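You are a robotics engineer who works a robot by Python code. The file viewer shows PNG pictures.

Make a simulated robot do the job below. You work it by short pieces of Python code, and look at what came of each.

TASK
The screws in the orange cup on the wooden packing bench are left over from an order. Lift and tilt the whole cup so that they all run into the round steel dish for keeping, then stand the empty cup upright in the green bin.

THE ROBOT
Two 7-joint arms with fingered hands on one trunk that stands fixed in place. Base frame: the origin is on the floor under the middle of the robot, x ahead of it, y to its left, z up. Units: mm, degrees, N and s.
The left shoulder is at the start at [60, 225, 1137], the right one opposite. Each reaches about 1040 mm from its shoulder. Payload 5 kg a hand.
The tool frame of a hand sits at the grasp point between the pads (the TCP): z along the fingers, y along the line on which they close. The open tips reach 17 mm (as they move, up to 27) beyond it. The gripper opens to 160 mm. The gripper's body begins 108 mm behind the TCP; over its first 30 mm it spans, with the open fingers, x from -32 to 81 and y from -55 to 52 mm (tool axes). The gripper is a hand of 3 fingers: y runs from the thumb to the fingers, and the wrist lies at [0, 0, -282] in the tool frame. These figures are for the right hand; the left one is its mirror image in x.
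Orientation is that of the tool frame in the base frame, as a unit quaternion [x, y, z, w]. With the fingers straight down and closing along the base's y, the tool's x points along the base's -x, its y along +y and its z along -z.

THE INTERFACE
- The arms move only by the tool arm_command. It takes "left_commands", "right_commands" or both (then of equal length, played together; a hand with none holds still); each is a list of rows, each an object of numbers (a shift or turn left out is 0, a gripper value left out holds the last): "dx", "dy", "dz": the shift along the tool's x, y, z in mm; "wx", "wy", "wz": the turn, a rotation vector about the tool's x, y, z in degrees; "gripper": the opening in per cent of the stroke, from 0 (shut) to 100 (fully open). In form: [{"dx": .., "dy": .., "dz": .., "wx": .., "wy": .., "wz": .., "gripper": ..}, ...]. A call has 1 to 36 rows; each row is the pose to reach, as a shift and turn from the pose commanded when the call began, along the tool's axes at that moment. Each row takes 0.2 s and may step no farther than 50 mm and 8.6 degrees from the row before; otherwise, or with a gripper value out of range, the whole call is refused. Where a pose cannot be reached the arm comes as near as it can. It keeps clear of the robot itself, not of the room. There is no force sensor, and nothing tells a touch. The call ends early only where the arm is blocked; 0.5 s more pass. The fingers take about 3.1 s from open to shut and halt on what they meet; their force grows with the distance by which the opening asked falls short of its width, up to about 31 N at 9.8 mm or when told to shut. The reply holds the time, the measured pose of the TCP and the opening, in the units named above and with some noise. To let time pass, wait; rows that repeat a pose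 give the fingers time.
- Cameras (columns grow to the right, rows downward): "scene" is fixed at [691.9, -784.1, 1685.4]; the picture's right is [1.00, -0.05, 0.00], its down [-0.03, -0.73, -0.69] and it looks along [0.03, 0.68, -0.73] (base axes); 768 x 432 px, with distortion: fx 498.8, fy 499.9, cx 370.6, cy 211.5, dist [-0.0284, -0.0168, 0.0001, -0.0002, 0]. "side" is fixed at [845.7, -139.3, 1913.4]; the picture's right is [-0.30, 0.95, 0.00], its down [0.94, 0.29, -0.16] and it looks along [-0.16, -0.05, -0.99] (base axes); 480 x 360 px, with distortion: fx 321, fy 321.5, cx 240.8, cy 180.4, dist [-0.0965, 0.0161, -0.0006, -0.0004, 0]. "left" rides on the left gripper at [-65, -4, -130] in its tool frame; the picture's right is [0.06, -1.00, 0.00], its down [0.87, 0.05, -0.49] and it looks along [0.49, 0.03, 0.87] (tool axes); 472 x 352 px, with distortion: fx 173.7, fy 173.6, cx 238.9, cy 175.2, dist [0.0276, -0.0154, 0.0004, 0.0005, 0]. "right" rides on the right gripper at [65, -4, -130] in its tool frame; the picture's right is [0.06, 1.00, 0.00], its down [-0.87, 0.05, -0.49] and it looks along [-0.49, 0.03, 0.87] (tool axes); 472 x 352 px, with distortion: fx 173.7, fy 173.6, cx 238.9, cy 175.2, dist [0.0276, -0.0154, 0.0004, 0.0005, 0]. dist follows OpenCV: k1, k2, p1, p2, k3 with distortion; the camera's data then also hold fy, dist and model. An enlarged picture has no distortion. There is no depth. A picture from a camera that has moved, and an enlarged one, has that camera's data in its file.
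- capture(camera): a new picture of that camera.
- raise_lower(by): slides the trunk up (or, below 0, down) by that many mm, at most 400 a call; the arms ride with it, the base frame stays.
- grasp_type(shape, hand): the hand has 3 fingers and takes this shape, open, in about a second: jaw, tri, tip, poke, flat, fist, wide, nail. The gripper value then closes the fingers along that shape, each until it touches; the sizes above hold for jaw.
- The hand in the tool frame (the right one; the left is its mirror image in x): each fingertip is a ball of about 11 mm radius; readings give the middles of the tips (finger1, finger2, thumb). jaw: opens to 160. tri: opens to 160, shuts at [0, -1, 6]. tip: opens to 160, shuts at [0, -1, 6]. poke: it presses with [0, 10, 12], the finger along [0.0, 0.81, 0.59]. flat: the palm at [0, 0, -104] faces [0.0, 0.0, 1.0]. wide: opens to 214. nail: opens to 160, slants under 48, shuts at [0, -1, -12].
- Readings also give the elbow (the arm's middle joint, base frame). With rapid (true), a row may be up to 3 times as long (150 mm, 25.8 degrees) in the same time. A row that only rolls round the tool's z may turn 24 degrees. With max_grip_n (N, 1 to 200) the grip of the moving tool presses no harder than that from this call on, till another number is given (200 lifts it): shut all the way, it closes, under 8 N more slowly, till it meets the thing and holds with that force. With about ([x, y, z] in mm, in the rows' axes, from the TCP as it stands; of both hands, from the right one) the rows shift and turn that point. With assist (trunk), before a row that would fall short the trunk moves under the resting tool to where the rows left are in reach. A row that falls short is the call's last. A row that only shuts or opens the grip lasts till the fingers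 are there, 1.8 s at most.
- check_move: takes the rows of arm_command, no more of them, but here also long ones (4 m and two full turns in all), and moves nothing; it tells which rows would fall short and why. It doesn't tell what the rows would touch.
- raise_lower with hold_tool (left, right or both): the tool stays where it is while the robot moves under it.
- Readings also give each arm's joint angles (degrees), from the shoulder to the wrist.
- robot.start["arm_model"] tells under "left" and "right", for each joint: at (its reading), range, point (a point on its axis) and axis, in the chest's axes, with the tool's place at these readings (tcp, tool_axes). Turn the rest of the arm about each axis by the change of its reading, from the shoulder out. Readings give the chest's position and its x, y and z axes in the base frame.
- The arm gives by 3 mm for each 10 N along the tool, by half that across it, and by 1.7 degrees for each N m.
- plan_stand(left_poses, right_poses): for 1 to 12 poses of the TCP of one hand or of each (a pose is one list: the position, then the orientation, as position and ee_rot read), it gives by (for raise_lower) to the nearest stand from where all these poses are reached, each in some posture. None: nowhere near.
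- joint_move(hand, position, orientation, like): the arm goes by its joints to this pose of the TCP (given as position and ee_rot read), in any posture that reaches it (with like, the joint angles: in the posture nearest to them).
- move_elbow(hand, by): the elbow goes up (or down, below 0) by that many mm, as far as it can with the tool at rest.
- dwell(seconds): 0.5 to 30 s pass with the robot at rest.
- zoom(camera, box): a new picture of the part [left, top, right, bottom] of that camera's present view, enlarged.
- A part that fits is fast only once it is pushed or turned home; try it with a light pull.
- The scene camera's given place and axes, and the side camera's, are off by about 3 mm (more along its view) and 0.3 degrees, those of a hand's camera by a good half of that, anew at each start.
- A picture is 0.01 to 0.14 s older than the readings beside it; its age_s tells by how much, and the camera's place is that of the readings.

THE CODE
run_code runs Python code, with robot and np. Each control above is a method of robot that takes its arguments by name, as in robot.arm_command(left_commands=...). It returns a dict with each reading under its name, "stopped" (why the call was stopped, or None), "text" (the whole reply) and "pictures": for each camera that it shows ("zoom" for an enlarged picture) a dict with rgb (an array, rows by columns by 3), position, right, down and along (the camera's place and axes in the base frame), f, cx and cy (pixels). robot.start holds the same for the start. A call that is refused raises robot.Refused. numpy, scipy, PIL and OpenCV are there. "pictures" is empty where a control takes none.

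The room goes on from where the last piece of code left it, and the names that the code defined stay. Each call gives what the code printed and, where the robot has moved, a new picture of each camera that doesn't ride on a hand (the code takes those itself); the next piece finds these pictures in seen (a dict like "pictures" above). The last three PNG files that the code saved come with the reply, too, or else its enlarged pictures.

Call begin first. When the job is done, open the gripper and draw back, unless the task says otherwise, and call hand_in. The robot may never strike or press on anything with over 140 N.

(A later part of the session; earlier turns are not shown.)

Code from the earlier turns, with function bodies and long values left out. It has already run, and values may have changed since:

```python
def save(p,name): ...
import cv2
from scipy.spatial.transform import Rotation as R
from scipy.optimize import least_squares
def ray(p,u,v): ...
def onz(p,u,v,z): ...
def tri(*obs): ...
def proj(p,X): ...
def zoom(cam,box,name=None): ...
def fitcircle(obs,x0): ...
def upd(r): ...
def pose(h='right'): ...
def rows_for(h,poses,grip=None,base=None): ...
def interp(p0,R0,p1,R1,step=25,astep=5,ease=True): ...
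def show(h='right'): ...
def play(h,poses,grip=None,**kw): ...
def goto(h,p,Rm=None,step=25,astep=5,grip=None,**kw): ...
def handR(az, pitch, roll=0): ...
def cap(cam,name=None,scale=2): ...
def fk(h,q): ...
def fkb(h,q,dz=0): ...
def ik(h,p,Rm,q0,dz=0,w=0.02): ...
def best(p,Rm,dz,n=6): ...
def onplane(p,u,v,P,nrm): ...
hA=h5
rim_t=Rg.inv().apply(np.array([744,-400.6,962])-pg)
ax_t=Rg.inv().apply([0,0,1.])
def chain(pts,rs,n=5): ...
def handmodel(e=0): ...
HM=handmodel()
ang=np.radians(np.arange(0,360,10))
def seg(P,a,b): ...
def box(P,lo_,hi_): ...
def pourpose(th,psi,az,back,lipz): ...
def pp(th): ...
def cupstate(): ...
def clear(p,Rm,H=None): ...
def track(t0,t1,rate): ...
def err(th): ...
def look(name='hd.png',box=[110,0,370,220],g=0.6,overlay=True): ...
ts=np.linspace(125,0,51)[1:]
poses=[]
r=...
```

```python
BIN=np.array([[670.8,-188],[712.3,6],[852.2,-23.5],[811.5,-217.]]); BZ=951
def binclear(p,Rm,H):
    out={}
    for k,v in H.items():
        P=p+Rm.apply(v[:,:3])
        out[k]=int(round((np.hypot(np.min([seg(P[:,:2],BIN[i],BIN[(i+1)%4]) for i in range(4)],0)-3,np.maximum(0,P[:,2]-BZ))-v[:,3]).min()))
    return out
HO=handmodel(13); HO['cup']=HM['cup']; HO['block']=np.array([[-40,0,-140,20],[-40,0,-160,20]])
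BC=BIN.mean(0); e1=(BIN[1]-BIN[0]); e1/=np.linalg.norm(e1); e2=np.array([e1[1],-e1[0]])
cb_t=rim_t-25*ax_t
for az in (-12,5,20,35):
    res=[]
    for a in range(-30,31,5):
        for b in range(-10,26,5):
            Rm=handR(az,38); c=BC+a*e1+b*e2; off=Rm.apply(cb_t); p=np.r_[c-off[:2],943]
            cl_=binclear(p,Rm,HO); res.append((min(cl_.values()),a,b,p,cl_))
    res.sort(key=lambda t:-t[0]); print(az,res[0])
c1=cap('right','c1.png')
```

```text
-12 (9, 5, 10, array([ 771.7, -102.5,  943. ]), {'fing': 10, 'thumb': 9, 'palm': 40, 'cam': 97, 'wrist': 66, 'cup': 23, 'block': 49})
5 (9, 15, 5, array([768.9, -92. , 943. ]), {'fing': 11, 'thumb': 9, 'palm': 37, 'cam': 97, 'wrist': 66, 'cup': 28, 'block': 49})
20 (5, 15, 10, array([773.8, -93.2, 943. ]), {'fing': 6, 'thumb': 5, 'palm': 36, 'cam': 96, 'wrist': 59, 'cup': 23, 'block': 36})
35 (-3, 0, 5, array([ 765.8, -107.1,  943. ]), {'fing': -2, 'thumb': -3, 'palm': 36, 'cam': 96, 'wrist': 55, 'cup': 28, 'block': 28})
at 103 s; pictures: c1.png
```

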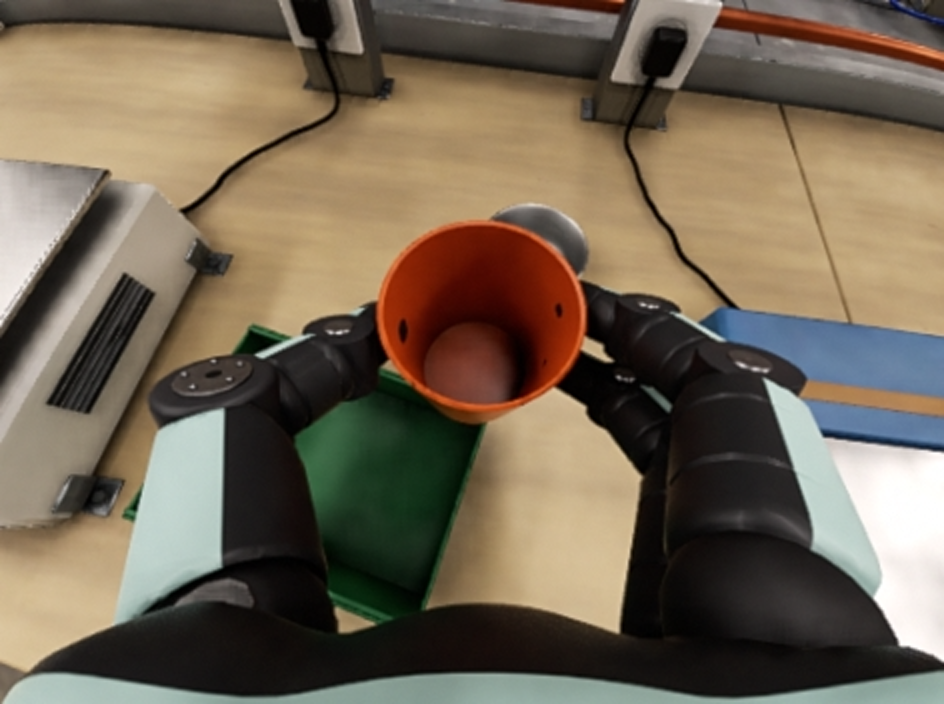

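```python
r=upd(robot.move_elbow(hand='right',by=-170)); show()
p0,R0=pose(); poses=interp(p0,R0,[770,-100,1050],handR(-3,41),12,3)
print(robot.check_move(right_commands=rows_for('right',poses+[(np.array([770,-100,z]),handR(-3,41)) for z in (1020,990,960,940)]))['text'])
r=play('right',poses); show()
upd(robot.dwell(seconds=0.5))
h5=zoom('right',[155,80,325,240],'h5.png')
c1=cap('right','c1.png')
h6=zoom('scene',[310,130,500,290],'h6.png')
```

```text
right p [ 810.8 -199.5 1068.8] z [0.787, 0.061, -0.614] x [0.611, 0.057, 0.789] open 61.9 q [41.5, 51.4, 79.7, 102.1, -129.3, 68.8, 132.6] elbow [324.0, -479.3, 1232.8] chest [23.3, -0.0, 1066.0] t 106.1 stopped None
every row is in reach
right fingertips at the last pose, as now bent (base frame): [[782.0, -142.0, 950.0], [763.0, -140.0, 927.0], [776.0, -57.0, 939.0]]
right p [ 770.3  -99.3 1051.4] z [0.757, -0.035, -0.652] x [0.652, -0.032, 0.758] open 61.5 q [25.0, 50.9, 71.3, 105.3, -136.3, 84.6, 147.4] elbow [367.3, -404.9, 1260.6] chest [22.2, -0.1, 1068.0] t 109.0 stopped None
at 109 s; pictures: scene, side, h5.png, c1.png, h6.png
```

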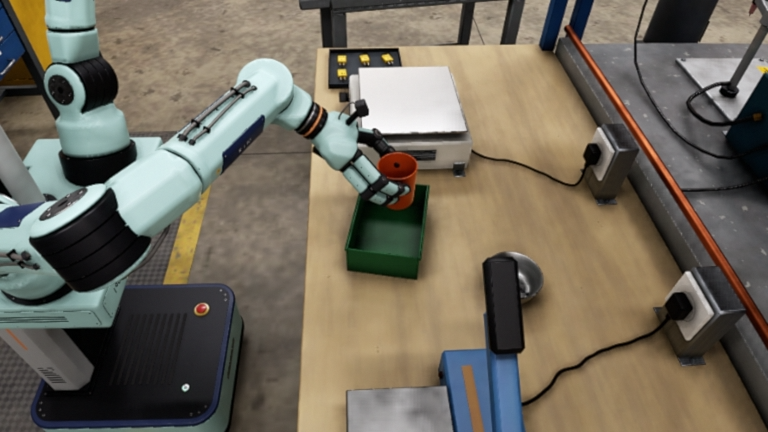

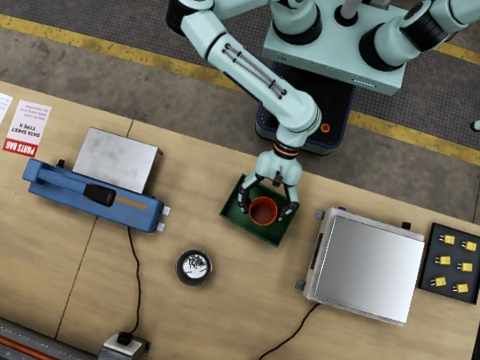

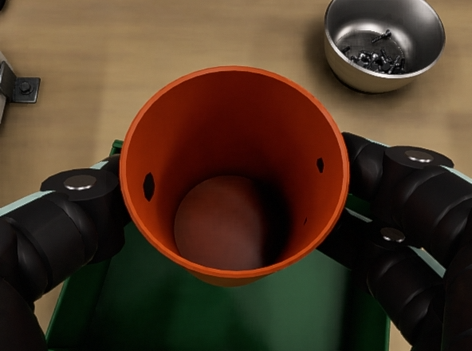

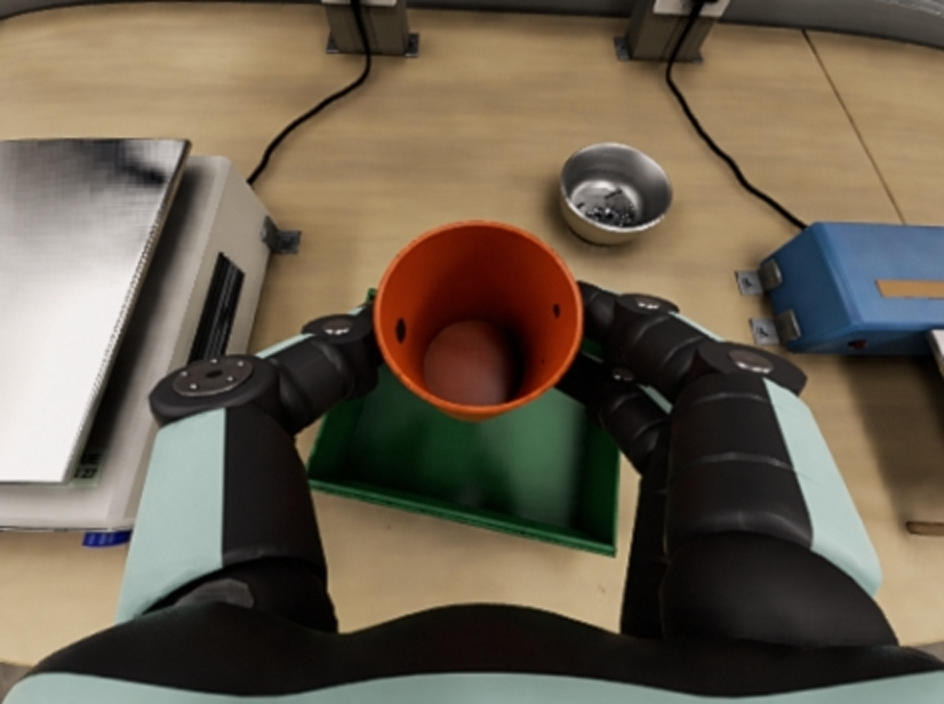

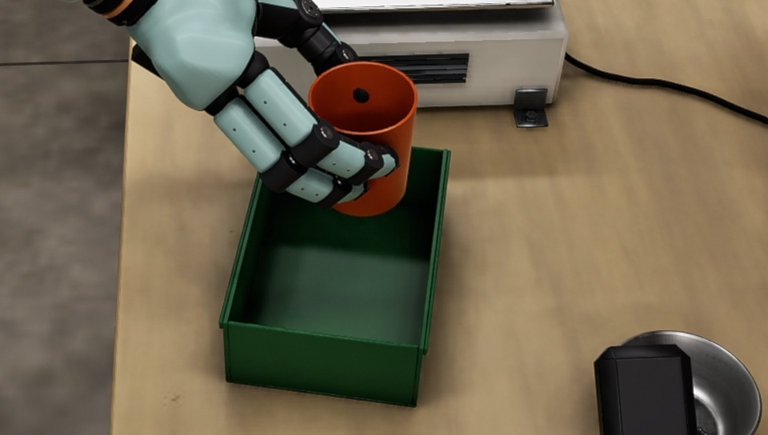

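```python
def sil(z):
    im=np.asarray(z['rgb']).astype(float); m=((im[...,0]>1.9*im[...,1])&(im[...,0]>35)).astype(np.uint8)
    m=cv2.morphologyEx(m,cv2.MORPH_OPEN,np.ones((2,2),np.uint8))
    n,lab,st,_=cv2.connectedComponentsWithStats(m); k=1+np.argmax(st[1:,4]); pts=np.argwhere(lab==k)[:,::-1]
    return cv2.convexHull(pts.astype(np.int32))[:,0].astype(float)
dirs=np.c_[np.cos(np.radians(np.arange(0,360,5))),np.sin(np.radians(np.arange(0,360,5)))]
a2=np.radians(np.arange(0,360,3))
def model_sup(z,c,tilt,Rr,Rb,H):
    Q=R.from_rotvec([tilt[0],tilt[1],0],degrees=True)
    P=np.r_[np.c_[Rr*np.cos(a2),Rr*np.sin(a2),0*a2],np.c_[Rb*np.cos(a2),Rb*np.sin(a2),0*a2-H]]
    return (proj(z,c+Q.apply(P))@dirs.T).max(0)
sA=(sil(hA)@dirs.T).max(0); s5=(sil(h5)@dirs.T).max(0)
H=86
fa=least_squares(lambda x:model_sup(hA,x[:3],(0,0),37.2,x[3],H)-sA,[744,-400,962,28]); print('ref',fa.x,np.abs(fa.fun).max())
fa2=least_squares(lambda x:model_sup(hA,x[:3],x[3:],37.2,fa.x[3],H)-sA,[744,-400,962,0,0]); print('ref free',fa2.x,np.abs(fa2.fun).max())
p0,R0=pose()
f5=least_squares(lambda x:model_sup(h5,x[:3],x[3:],37.2,fa.x[3],H)-s5,np.r_[p0+R0.apply(rim_t),0,0]); print('now',f5.x,np.abs(f5.fun).max(),'TCP',p0)
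for uv in [(308,486),(615,555),(372,290)]:
    print([onz(c1,(uv[0]-.5)/2,(uv[1]-.5)/2,z) for z in (946,950)])
```

```text
ref [ 743.7 -399.7  963.    30.7] 0.7993429552841746
ref free [ 743.6 -399.7  963.     0.    -0.1] 0.8396874181612191
now [ 770.3  -99.3 1074.1   -1.3   -3.1] 1.5423595012272244 TCP [ 770.3  -99.4 1051.4]
[array([710.2,   3.2, 946. ]), array([710.3,   1.6, 950. ])]
[array([ 669.8, -186.8,  946. ]), array([ 670.5, -185.2,  950. ])]
[array([850.6, -22.6, 946. ]), array([848.3, -23.8, 950. ])]
at 109 s; pictures: none, as the robot has not moved
```

```python
Q=R.from_rotvec([f5.x[3],f5.x[4],0],degrees=True)
rim_t=R0.inv().apply(f5.x[:3]-p0); ax_t=R0.inv().apply(Q.apply([0,0,1.]))
RB=Q.inv()*R0
h_t=np.array([0,0,1.])-ax_t*ax_t[2]; h_t/=np.linalg.norm(h_t); CT=R.from_matrix(np.stack([h_t,np.cross(ax_t,h_t),ax_t],1))
cuppts=np.array([rim_t+CT.apply([(37.3-6.6*t)*np.cos(a),(37.3-6.6*t)*np.sin(a),-86*t]) for t in np.linspace(0,1,10) for a in ang])
HO['cup']=HM['cup']=np.c_[cuppts,np.zeros(len(cuppts))]
BZ=949
res=[]
for a in range(-20,25,2):
    for b in range(-4,16,2):
        c=np.r_[BC+a*e1+b*e2,966]; p=c-RB.apply(rim_t); cl_=binclear(p,RB,HO); res.append((min(cl_.values()),a,b,c,cl_))
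res.sort(key=lambda t:-t[0]); print(res[:3])
CB=res[0][3]
def binpose(zr): return np.r_[CB[:2],zr]-RB.apply(rim_t),RB
r=goto('right',*binpose(1065),5,1)
r=goto('right',*binpose(978),8,1)
upd(robot.dwell(seconds=0.5))
def cupfit(name='h5.png'):
    z=zoom('right',[155,80,325,240],name); s=(sil(z)@dirs.T).max(0); p0,R0=pose()
    f=least_squares(lambda x:model_sup(z,x[:3],x[3:],37.2,fa.x[3],H)-s,np.r_[p0+R0.apply(rim_t),0,0]); print('cup',f.x,round(np.abs(f.fun).max(),1),'in tool',R0.inv().apply(f.x[:3]-p0),'TCP',p0); return f.x
cupfit()
h6=zoom('scene',[310,140,500,290],'h6.png')
h7=zoom('side',[200,155,320,255],'h7.png')
```

```text
[(11, 8, -4, array([759.5, -97. , 966. ]), {'fing': 11, 'thumb': 13, 'palm': 52, 'cam': 109, 'wrist': 80, 'cup': 29, 'block': 65}), (11, 8, -2, array([761.4, -97.4, 966. ]), {'fing': 11, 'thumb': 13, 'palm': 51, 'cam': 109, 'wrist': 80, 'cup': 31, 'block': 64}), (11, 8, 0, array([763.4, -97.8, 966. ]), {'fing': 11, 'thumb': 13, 'palm': 51, 'cam': 109, 'wrist': 79, 'cup': 33, 'block': 62})]
right p [ 758.3  -97.1 1043.2] z [0.723, -0.018, -0.691] x [0.69, -0.051, 0.722] open 61.5 q [25.6, 51.1, 72.4, 105.4, -132.9, 85.0, 146.5] elbow [364.2, -407.4, 1254.8] chest [22.1, 0.0, 1068.0] t 110.8 stopped None
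right p [758.2 -96.9 956.5] z [0.72, -0.017, -0.694] x [0.693, -0.051, 0.719] open 61.5 q [26.9, 57.3, 66.9, 110.0, -142.3, 83.1, 154.4] elbow [385.6, -411.1, 1212.8] chest [23.4, -0.1, 1065.9] t 114.1 stopped None
cup [759.  -98.2 980.2   0.2  -0.8] 2.2 in tool [ 17.7   0.7 -15.7] TCP [758.1 -96.9 956.6]
at 115 s; pictures: scene, side, h5.png, h6.png, h7.png
```

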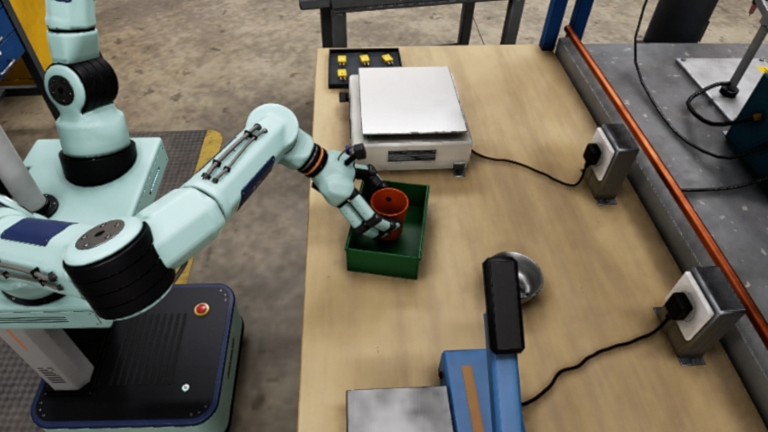

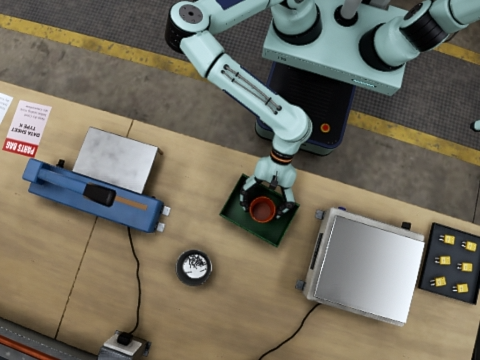

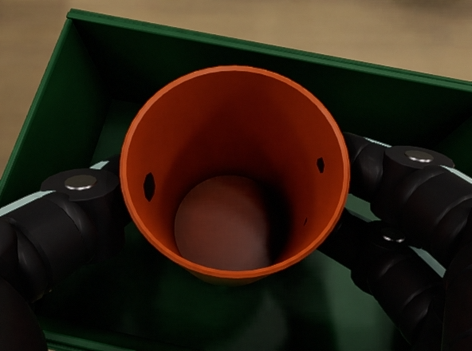

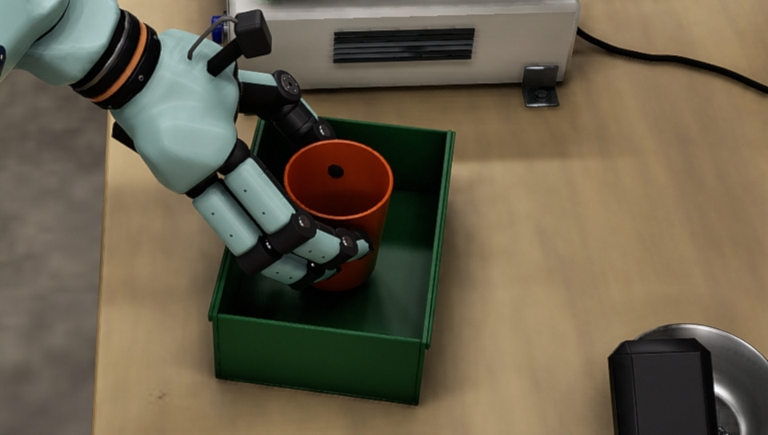

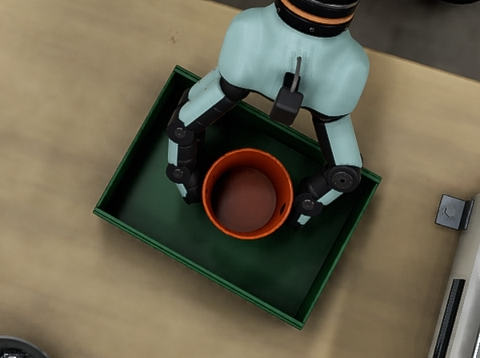

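```python
def rel(dw,n=2,h='right'):
    p0,R0=pose(h); d=R0.inv().apply(dw)
    return upd(robot.arm_command(**{h+'_commands':[dict(dx=float(d[0]*k/n),dy=float(d[1]*k/n),dz=float(d[2]*k/n)) for k in list(range(1,n+1))+[n]]}))
def rimpos():
    z=zoom('scene',[360,175,430,245]); s=sil(z); return s[:,1].min()
print(pose()[0],rimpos())
rel([1,-2,-8],3); print(pose()[0],rimpos())
for k in range(3):
    rel([0,0,-2]); print(pose()[0],rimpos())
cupfit()
h6=zoom('scene',[340,170,450,270],'h6.png')
```

```text
[758.1 -96.9 956.6] 81.0
[ 757.5 -100.1  947.8] 106.0
[759.3 -98.3 946. ] 109.0
[759.  -98.  944.4] 112.0
[758.  -99.  942.5] 115.0
cup [759.7 -99.2 966.1   0.3  -1.4] 1.3 in tool [ 18.2  -0.4 -15.1] TCP [758.  -99.  942.5]
at 118 s; pictures: scene, side, h5.png, h6.png
```

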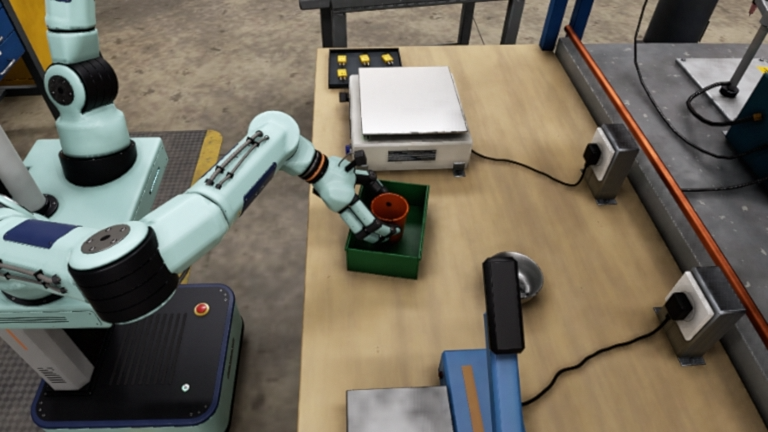

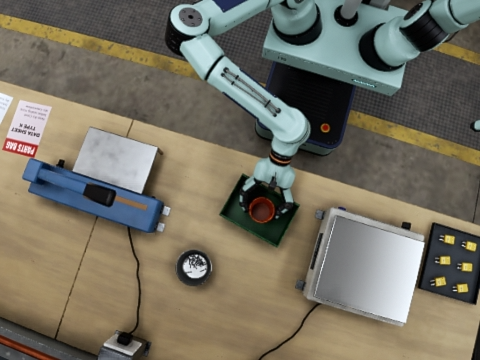

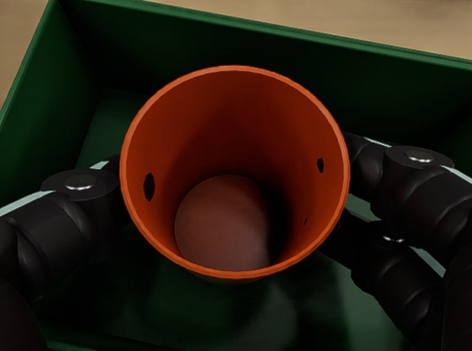

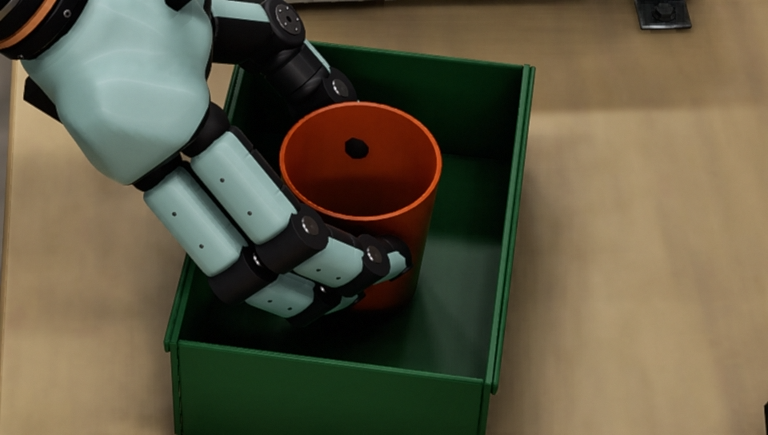

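```python
for k in range(2):
    rel([0,0,-1.5]); print(pose()[0],rimpos(),pose()[1].apply([0,0,1]).round(4).tolist())
cupfit()
```

```text
[758.1 -98.8 942.2] 116.0 [0.7208, -0.0185, -0.6929]
[758.2 -97.1 941.9] 116.0 [0.7227, -0.017, -0.691]
cup [759.6 -98.3 966.   -0.2  -1.6] 1.1 in tool [ 18.4   0.6 -15.7] TCP [758.2 -97.1 941.9]
at 119 s; pictures: scene, side, h5.png
```

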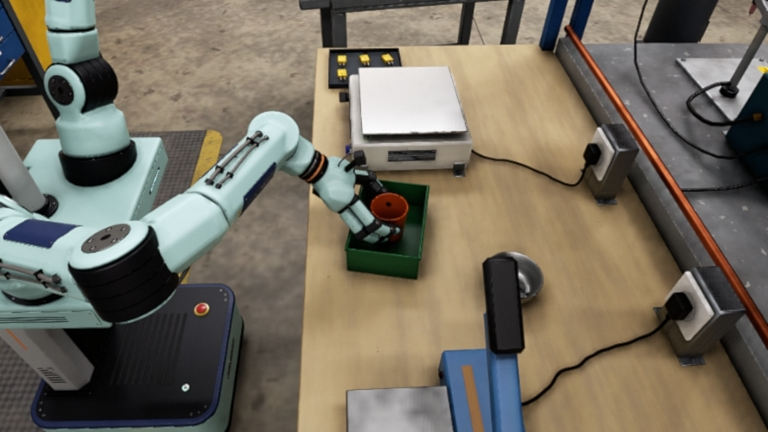

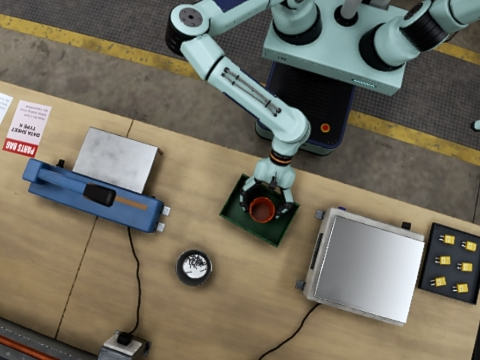

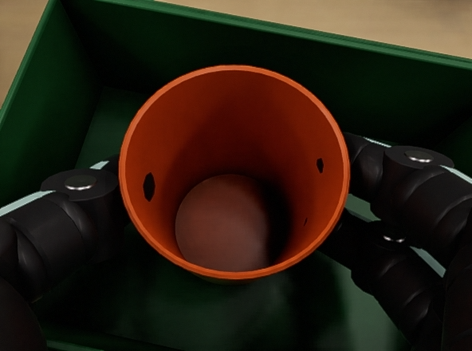

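```python
rel([0,0,1.5]); print(pose()[0])
r=upd(robot.arm_command(right_commands=[{'gripper':g} for g in (42,46,50,54,54)])); show(); print(r['right_fingertips'])
cupfit()
h6=zoom('scene',[340,170,450,270],'h6.png')
h7=zoom('side',[200,155,320,255],'h7.png')
```

```text
[758.3 -97.5 942. ]
right p [758.9 -98.6 940.3] z [0.721, -0.017, -0.693] x [0.691, -0.051, 0.721] open 86.2 q [27.2, 58.4, 65.6, 110.5, -144.1, 82.5, 155.8] elbow [387.5, -412.0, 1204.9] chest [23.4, -0.1, 1065.9] t 122.2 stopped None
[[15.1, 54.1, 6.2], [-15.3, 53.2, 5.8], [0.3, -54.9, 5.3]]
cup [757.7 -98.9 965.8  -0.4  -1. ] 0.8 in tool [ 17.6  -0.3 -18.6] TCP [758.9 -98.6 940.3]
at 122 s; pictures: scene, side, h5.png, h6.png, h7.png
```

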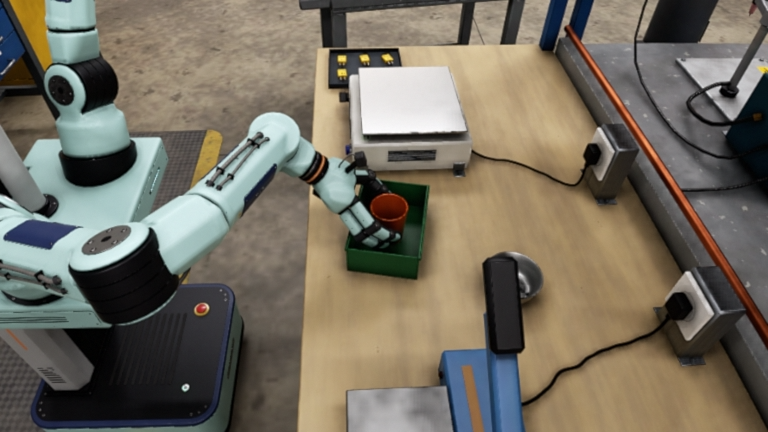

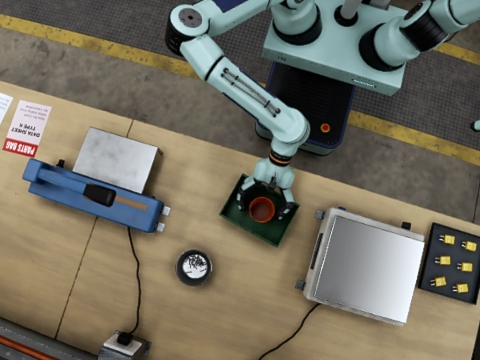

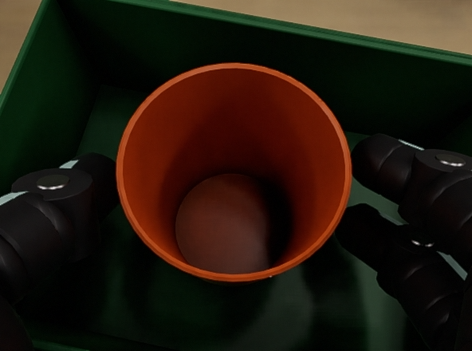

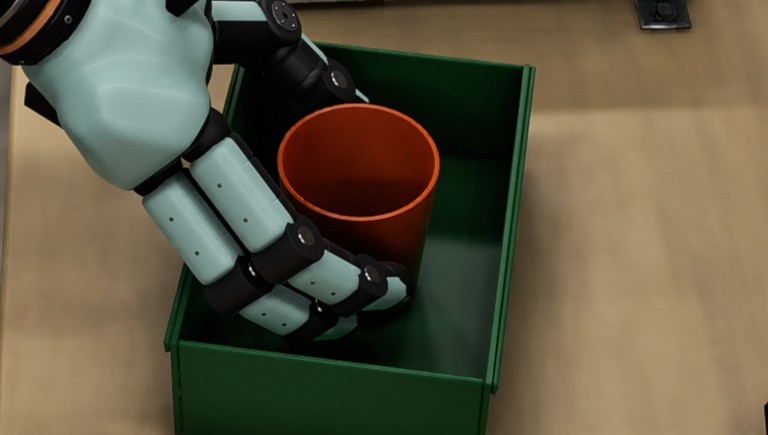

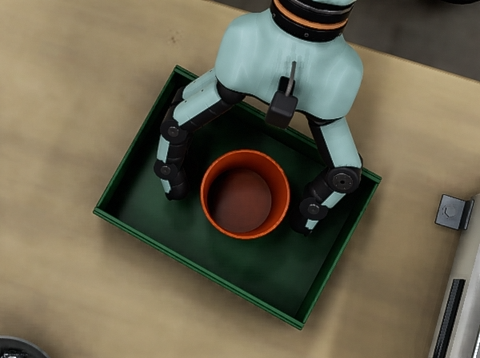

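```python
p0,R0=pose()
HX={k:v for k,v in HO.items() if k!='cup'}
poses=interp(p0,R0,p0+[-32,1,65],R0,6,1)
print([min(binclear(*x,HX).values()) for x in poses])
r=play('right',poses); show()
r=goto('right',[690,-110,1110],R0,15,2)
r=goto('right',[620,-250,1200],handR(-3,55),20,3,grip=100)
upd(robot.dwell(seconds=2)); show()
h7=zoom('side',[200,165,320,255],'h7.png')
zd3=zoom('side',[155,237,235,297],'zd.png')
zs=zoom('scene',[290,150,690,432],'zs.png')
```

```text
[8, 9, 10, 11, 12, 13, 15, 18, 21, 24, 28, 31, 35, 38, 40, 41]
right p [ 726.2  -96.5 1004.7] z [0.721, -0.017, -0.693] x [0.691, -0.051, 0.721] open 86.3 q [27.8, 51.8, 71.6, 113.6, -137.4, 86.0, 153.3] elbow [361.4, -419.0, 1250.2] chest [22.0, 0.4, 1068.6] t 125.7 stopped None
right p [ 691.2 -110.1 1110.1] z [0.719, -0.019, -0.694] x [0.693, -0.05, 0.719] open 86.3 q [31.3, 41.8, 82.5, 112.2, -124.8, 89.2, 144.7] elbow [313.9, -428.5, 1303.5] chest [23.1, -0.7, 1065.7] t 128.1 stopped None
right p [ 618.9 -251.2 1201.7] z [0.571, -0.032, -0.82] x [0.819, -0.042, 0.572] open 160.0 q [59.4, 31.8, 106.5, 104.3, -101.0, 96.2, 114.2] elbow [197.3, -488.7, 1338.9] chest [21.8, -0.5, 1066.6] t 130.9 stopped None
right p [ 619.8 -249.6 1200.7] z [0.57, -0.032, -0.821] x [0.82, -0.04, 0.571] open 160.0 q [59.2, 31.8, 106.3, 104.2, -101.0, 96.3, 114.3] elbow [197.3, -490.1, 1337.3] chest [22.1, -0.3, 1066.6] t 132.9 stopped None
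at 133 s; pictures: scene, side, h7.png, zd.png, zs.png
```

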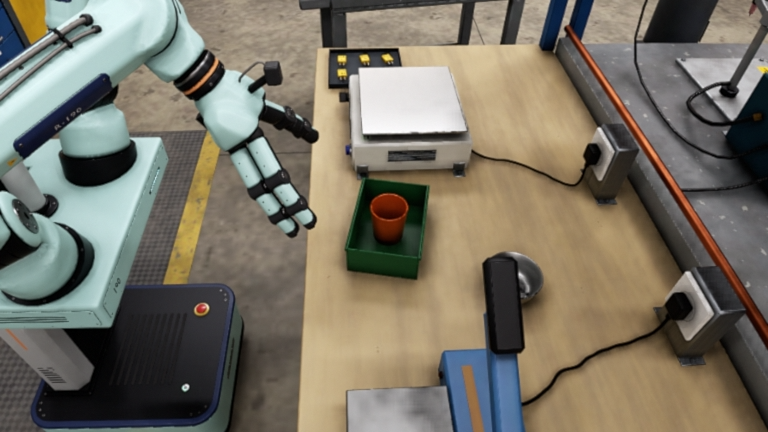

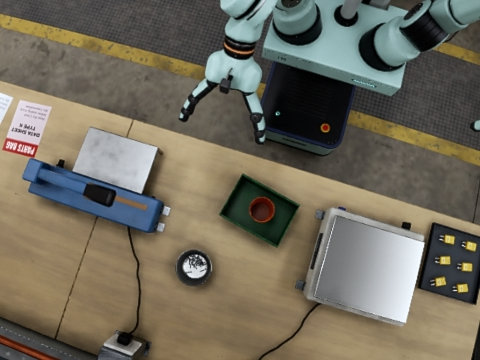

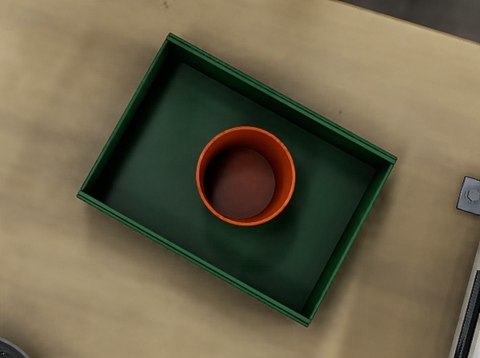

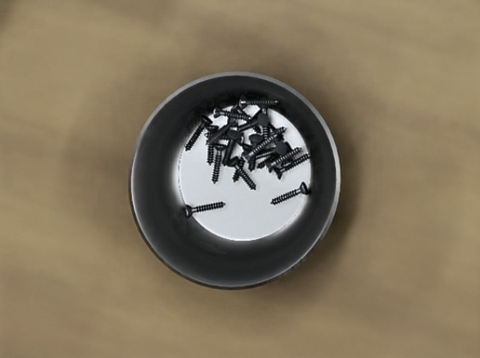

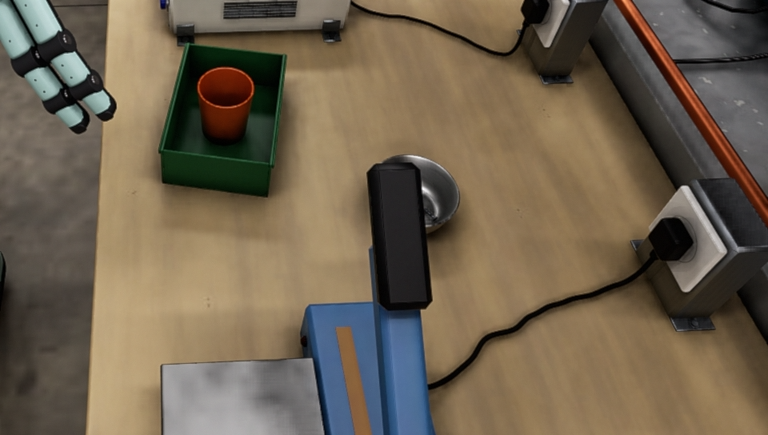

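Request:
hand_in()

```text
Handed in.
```

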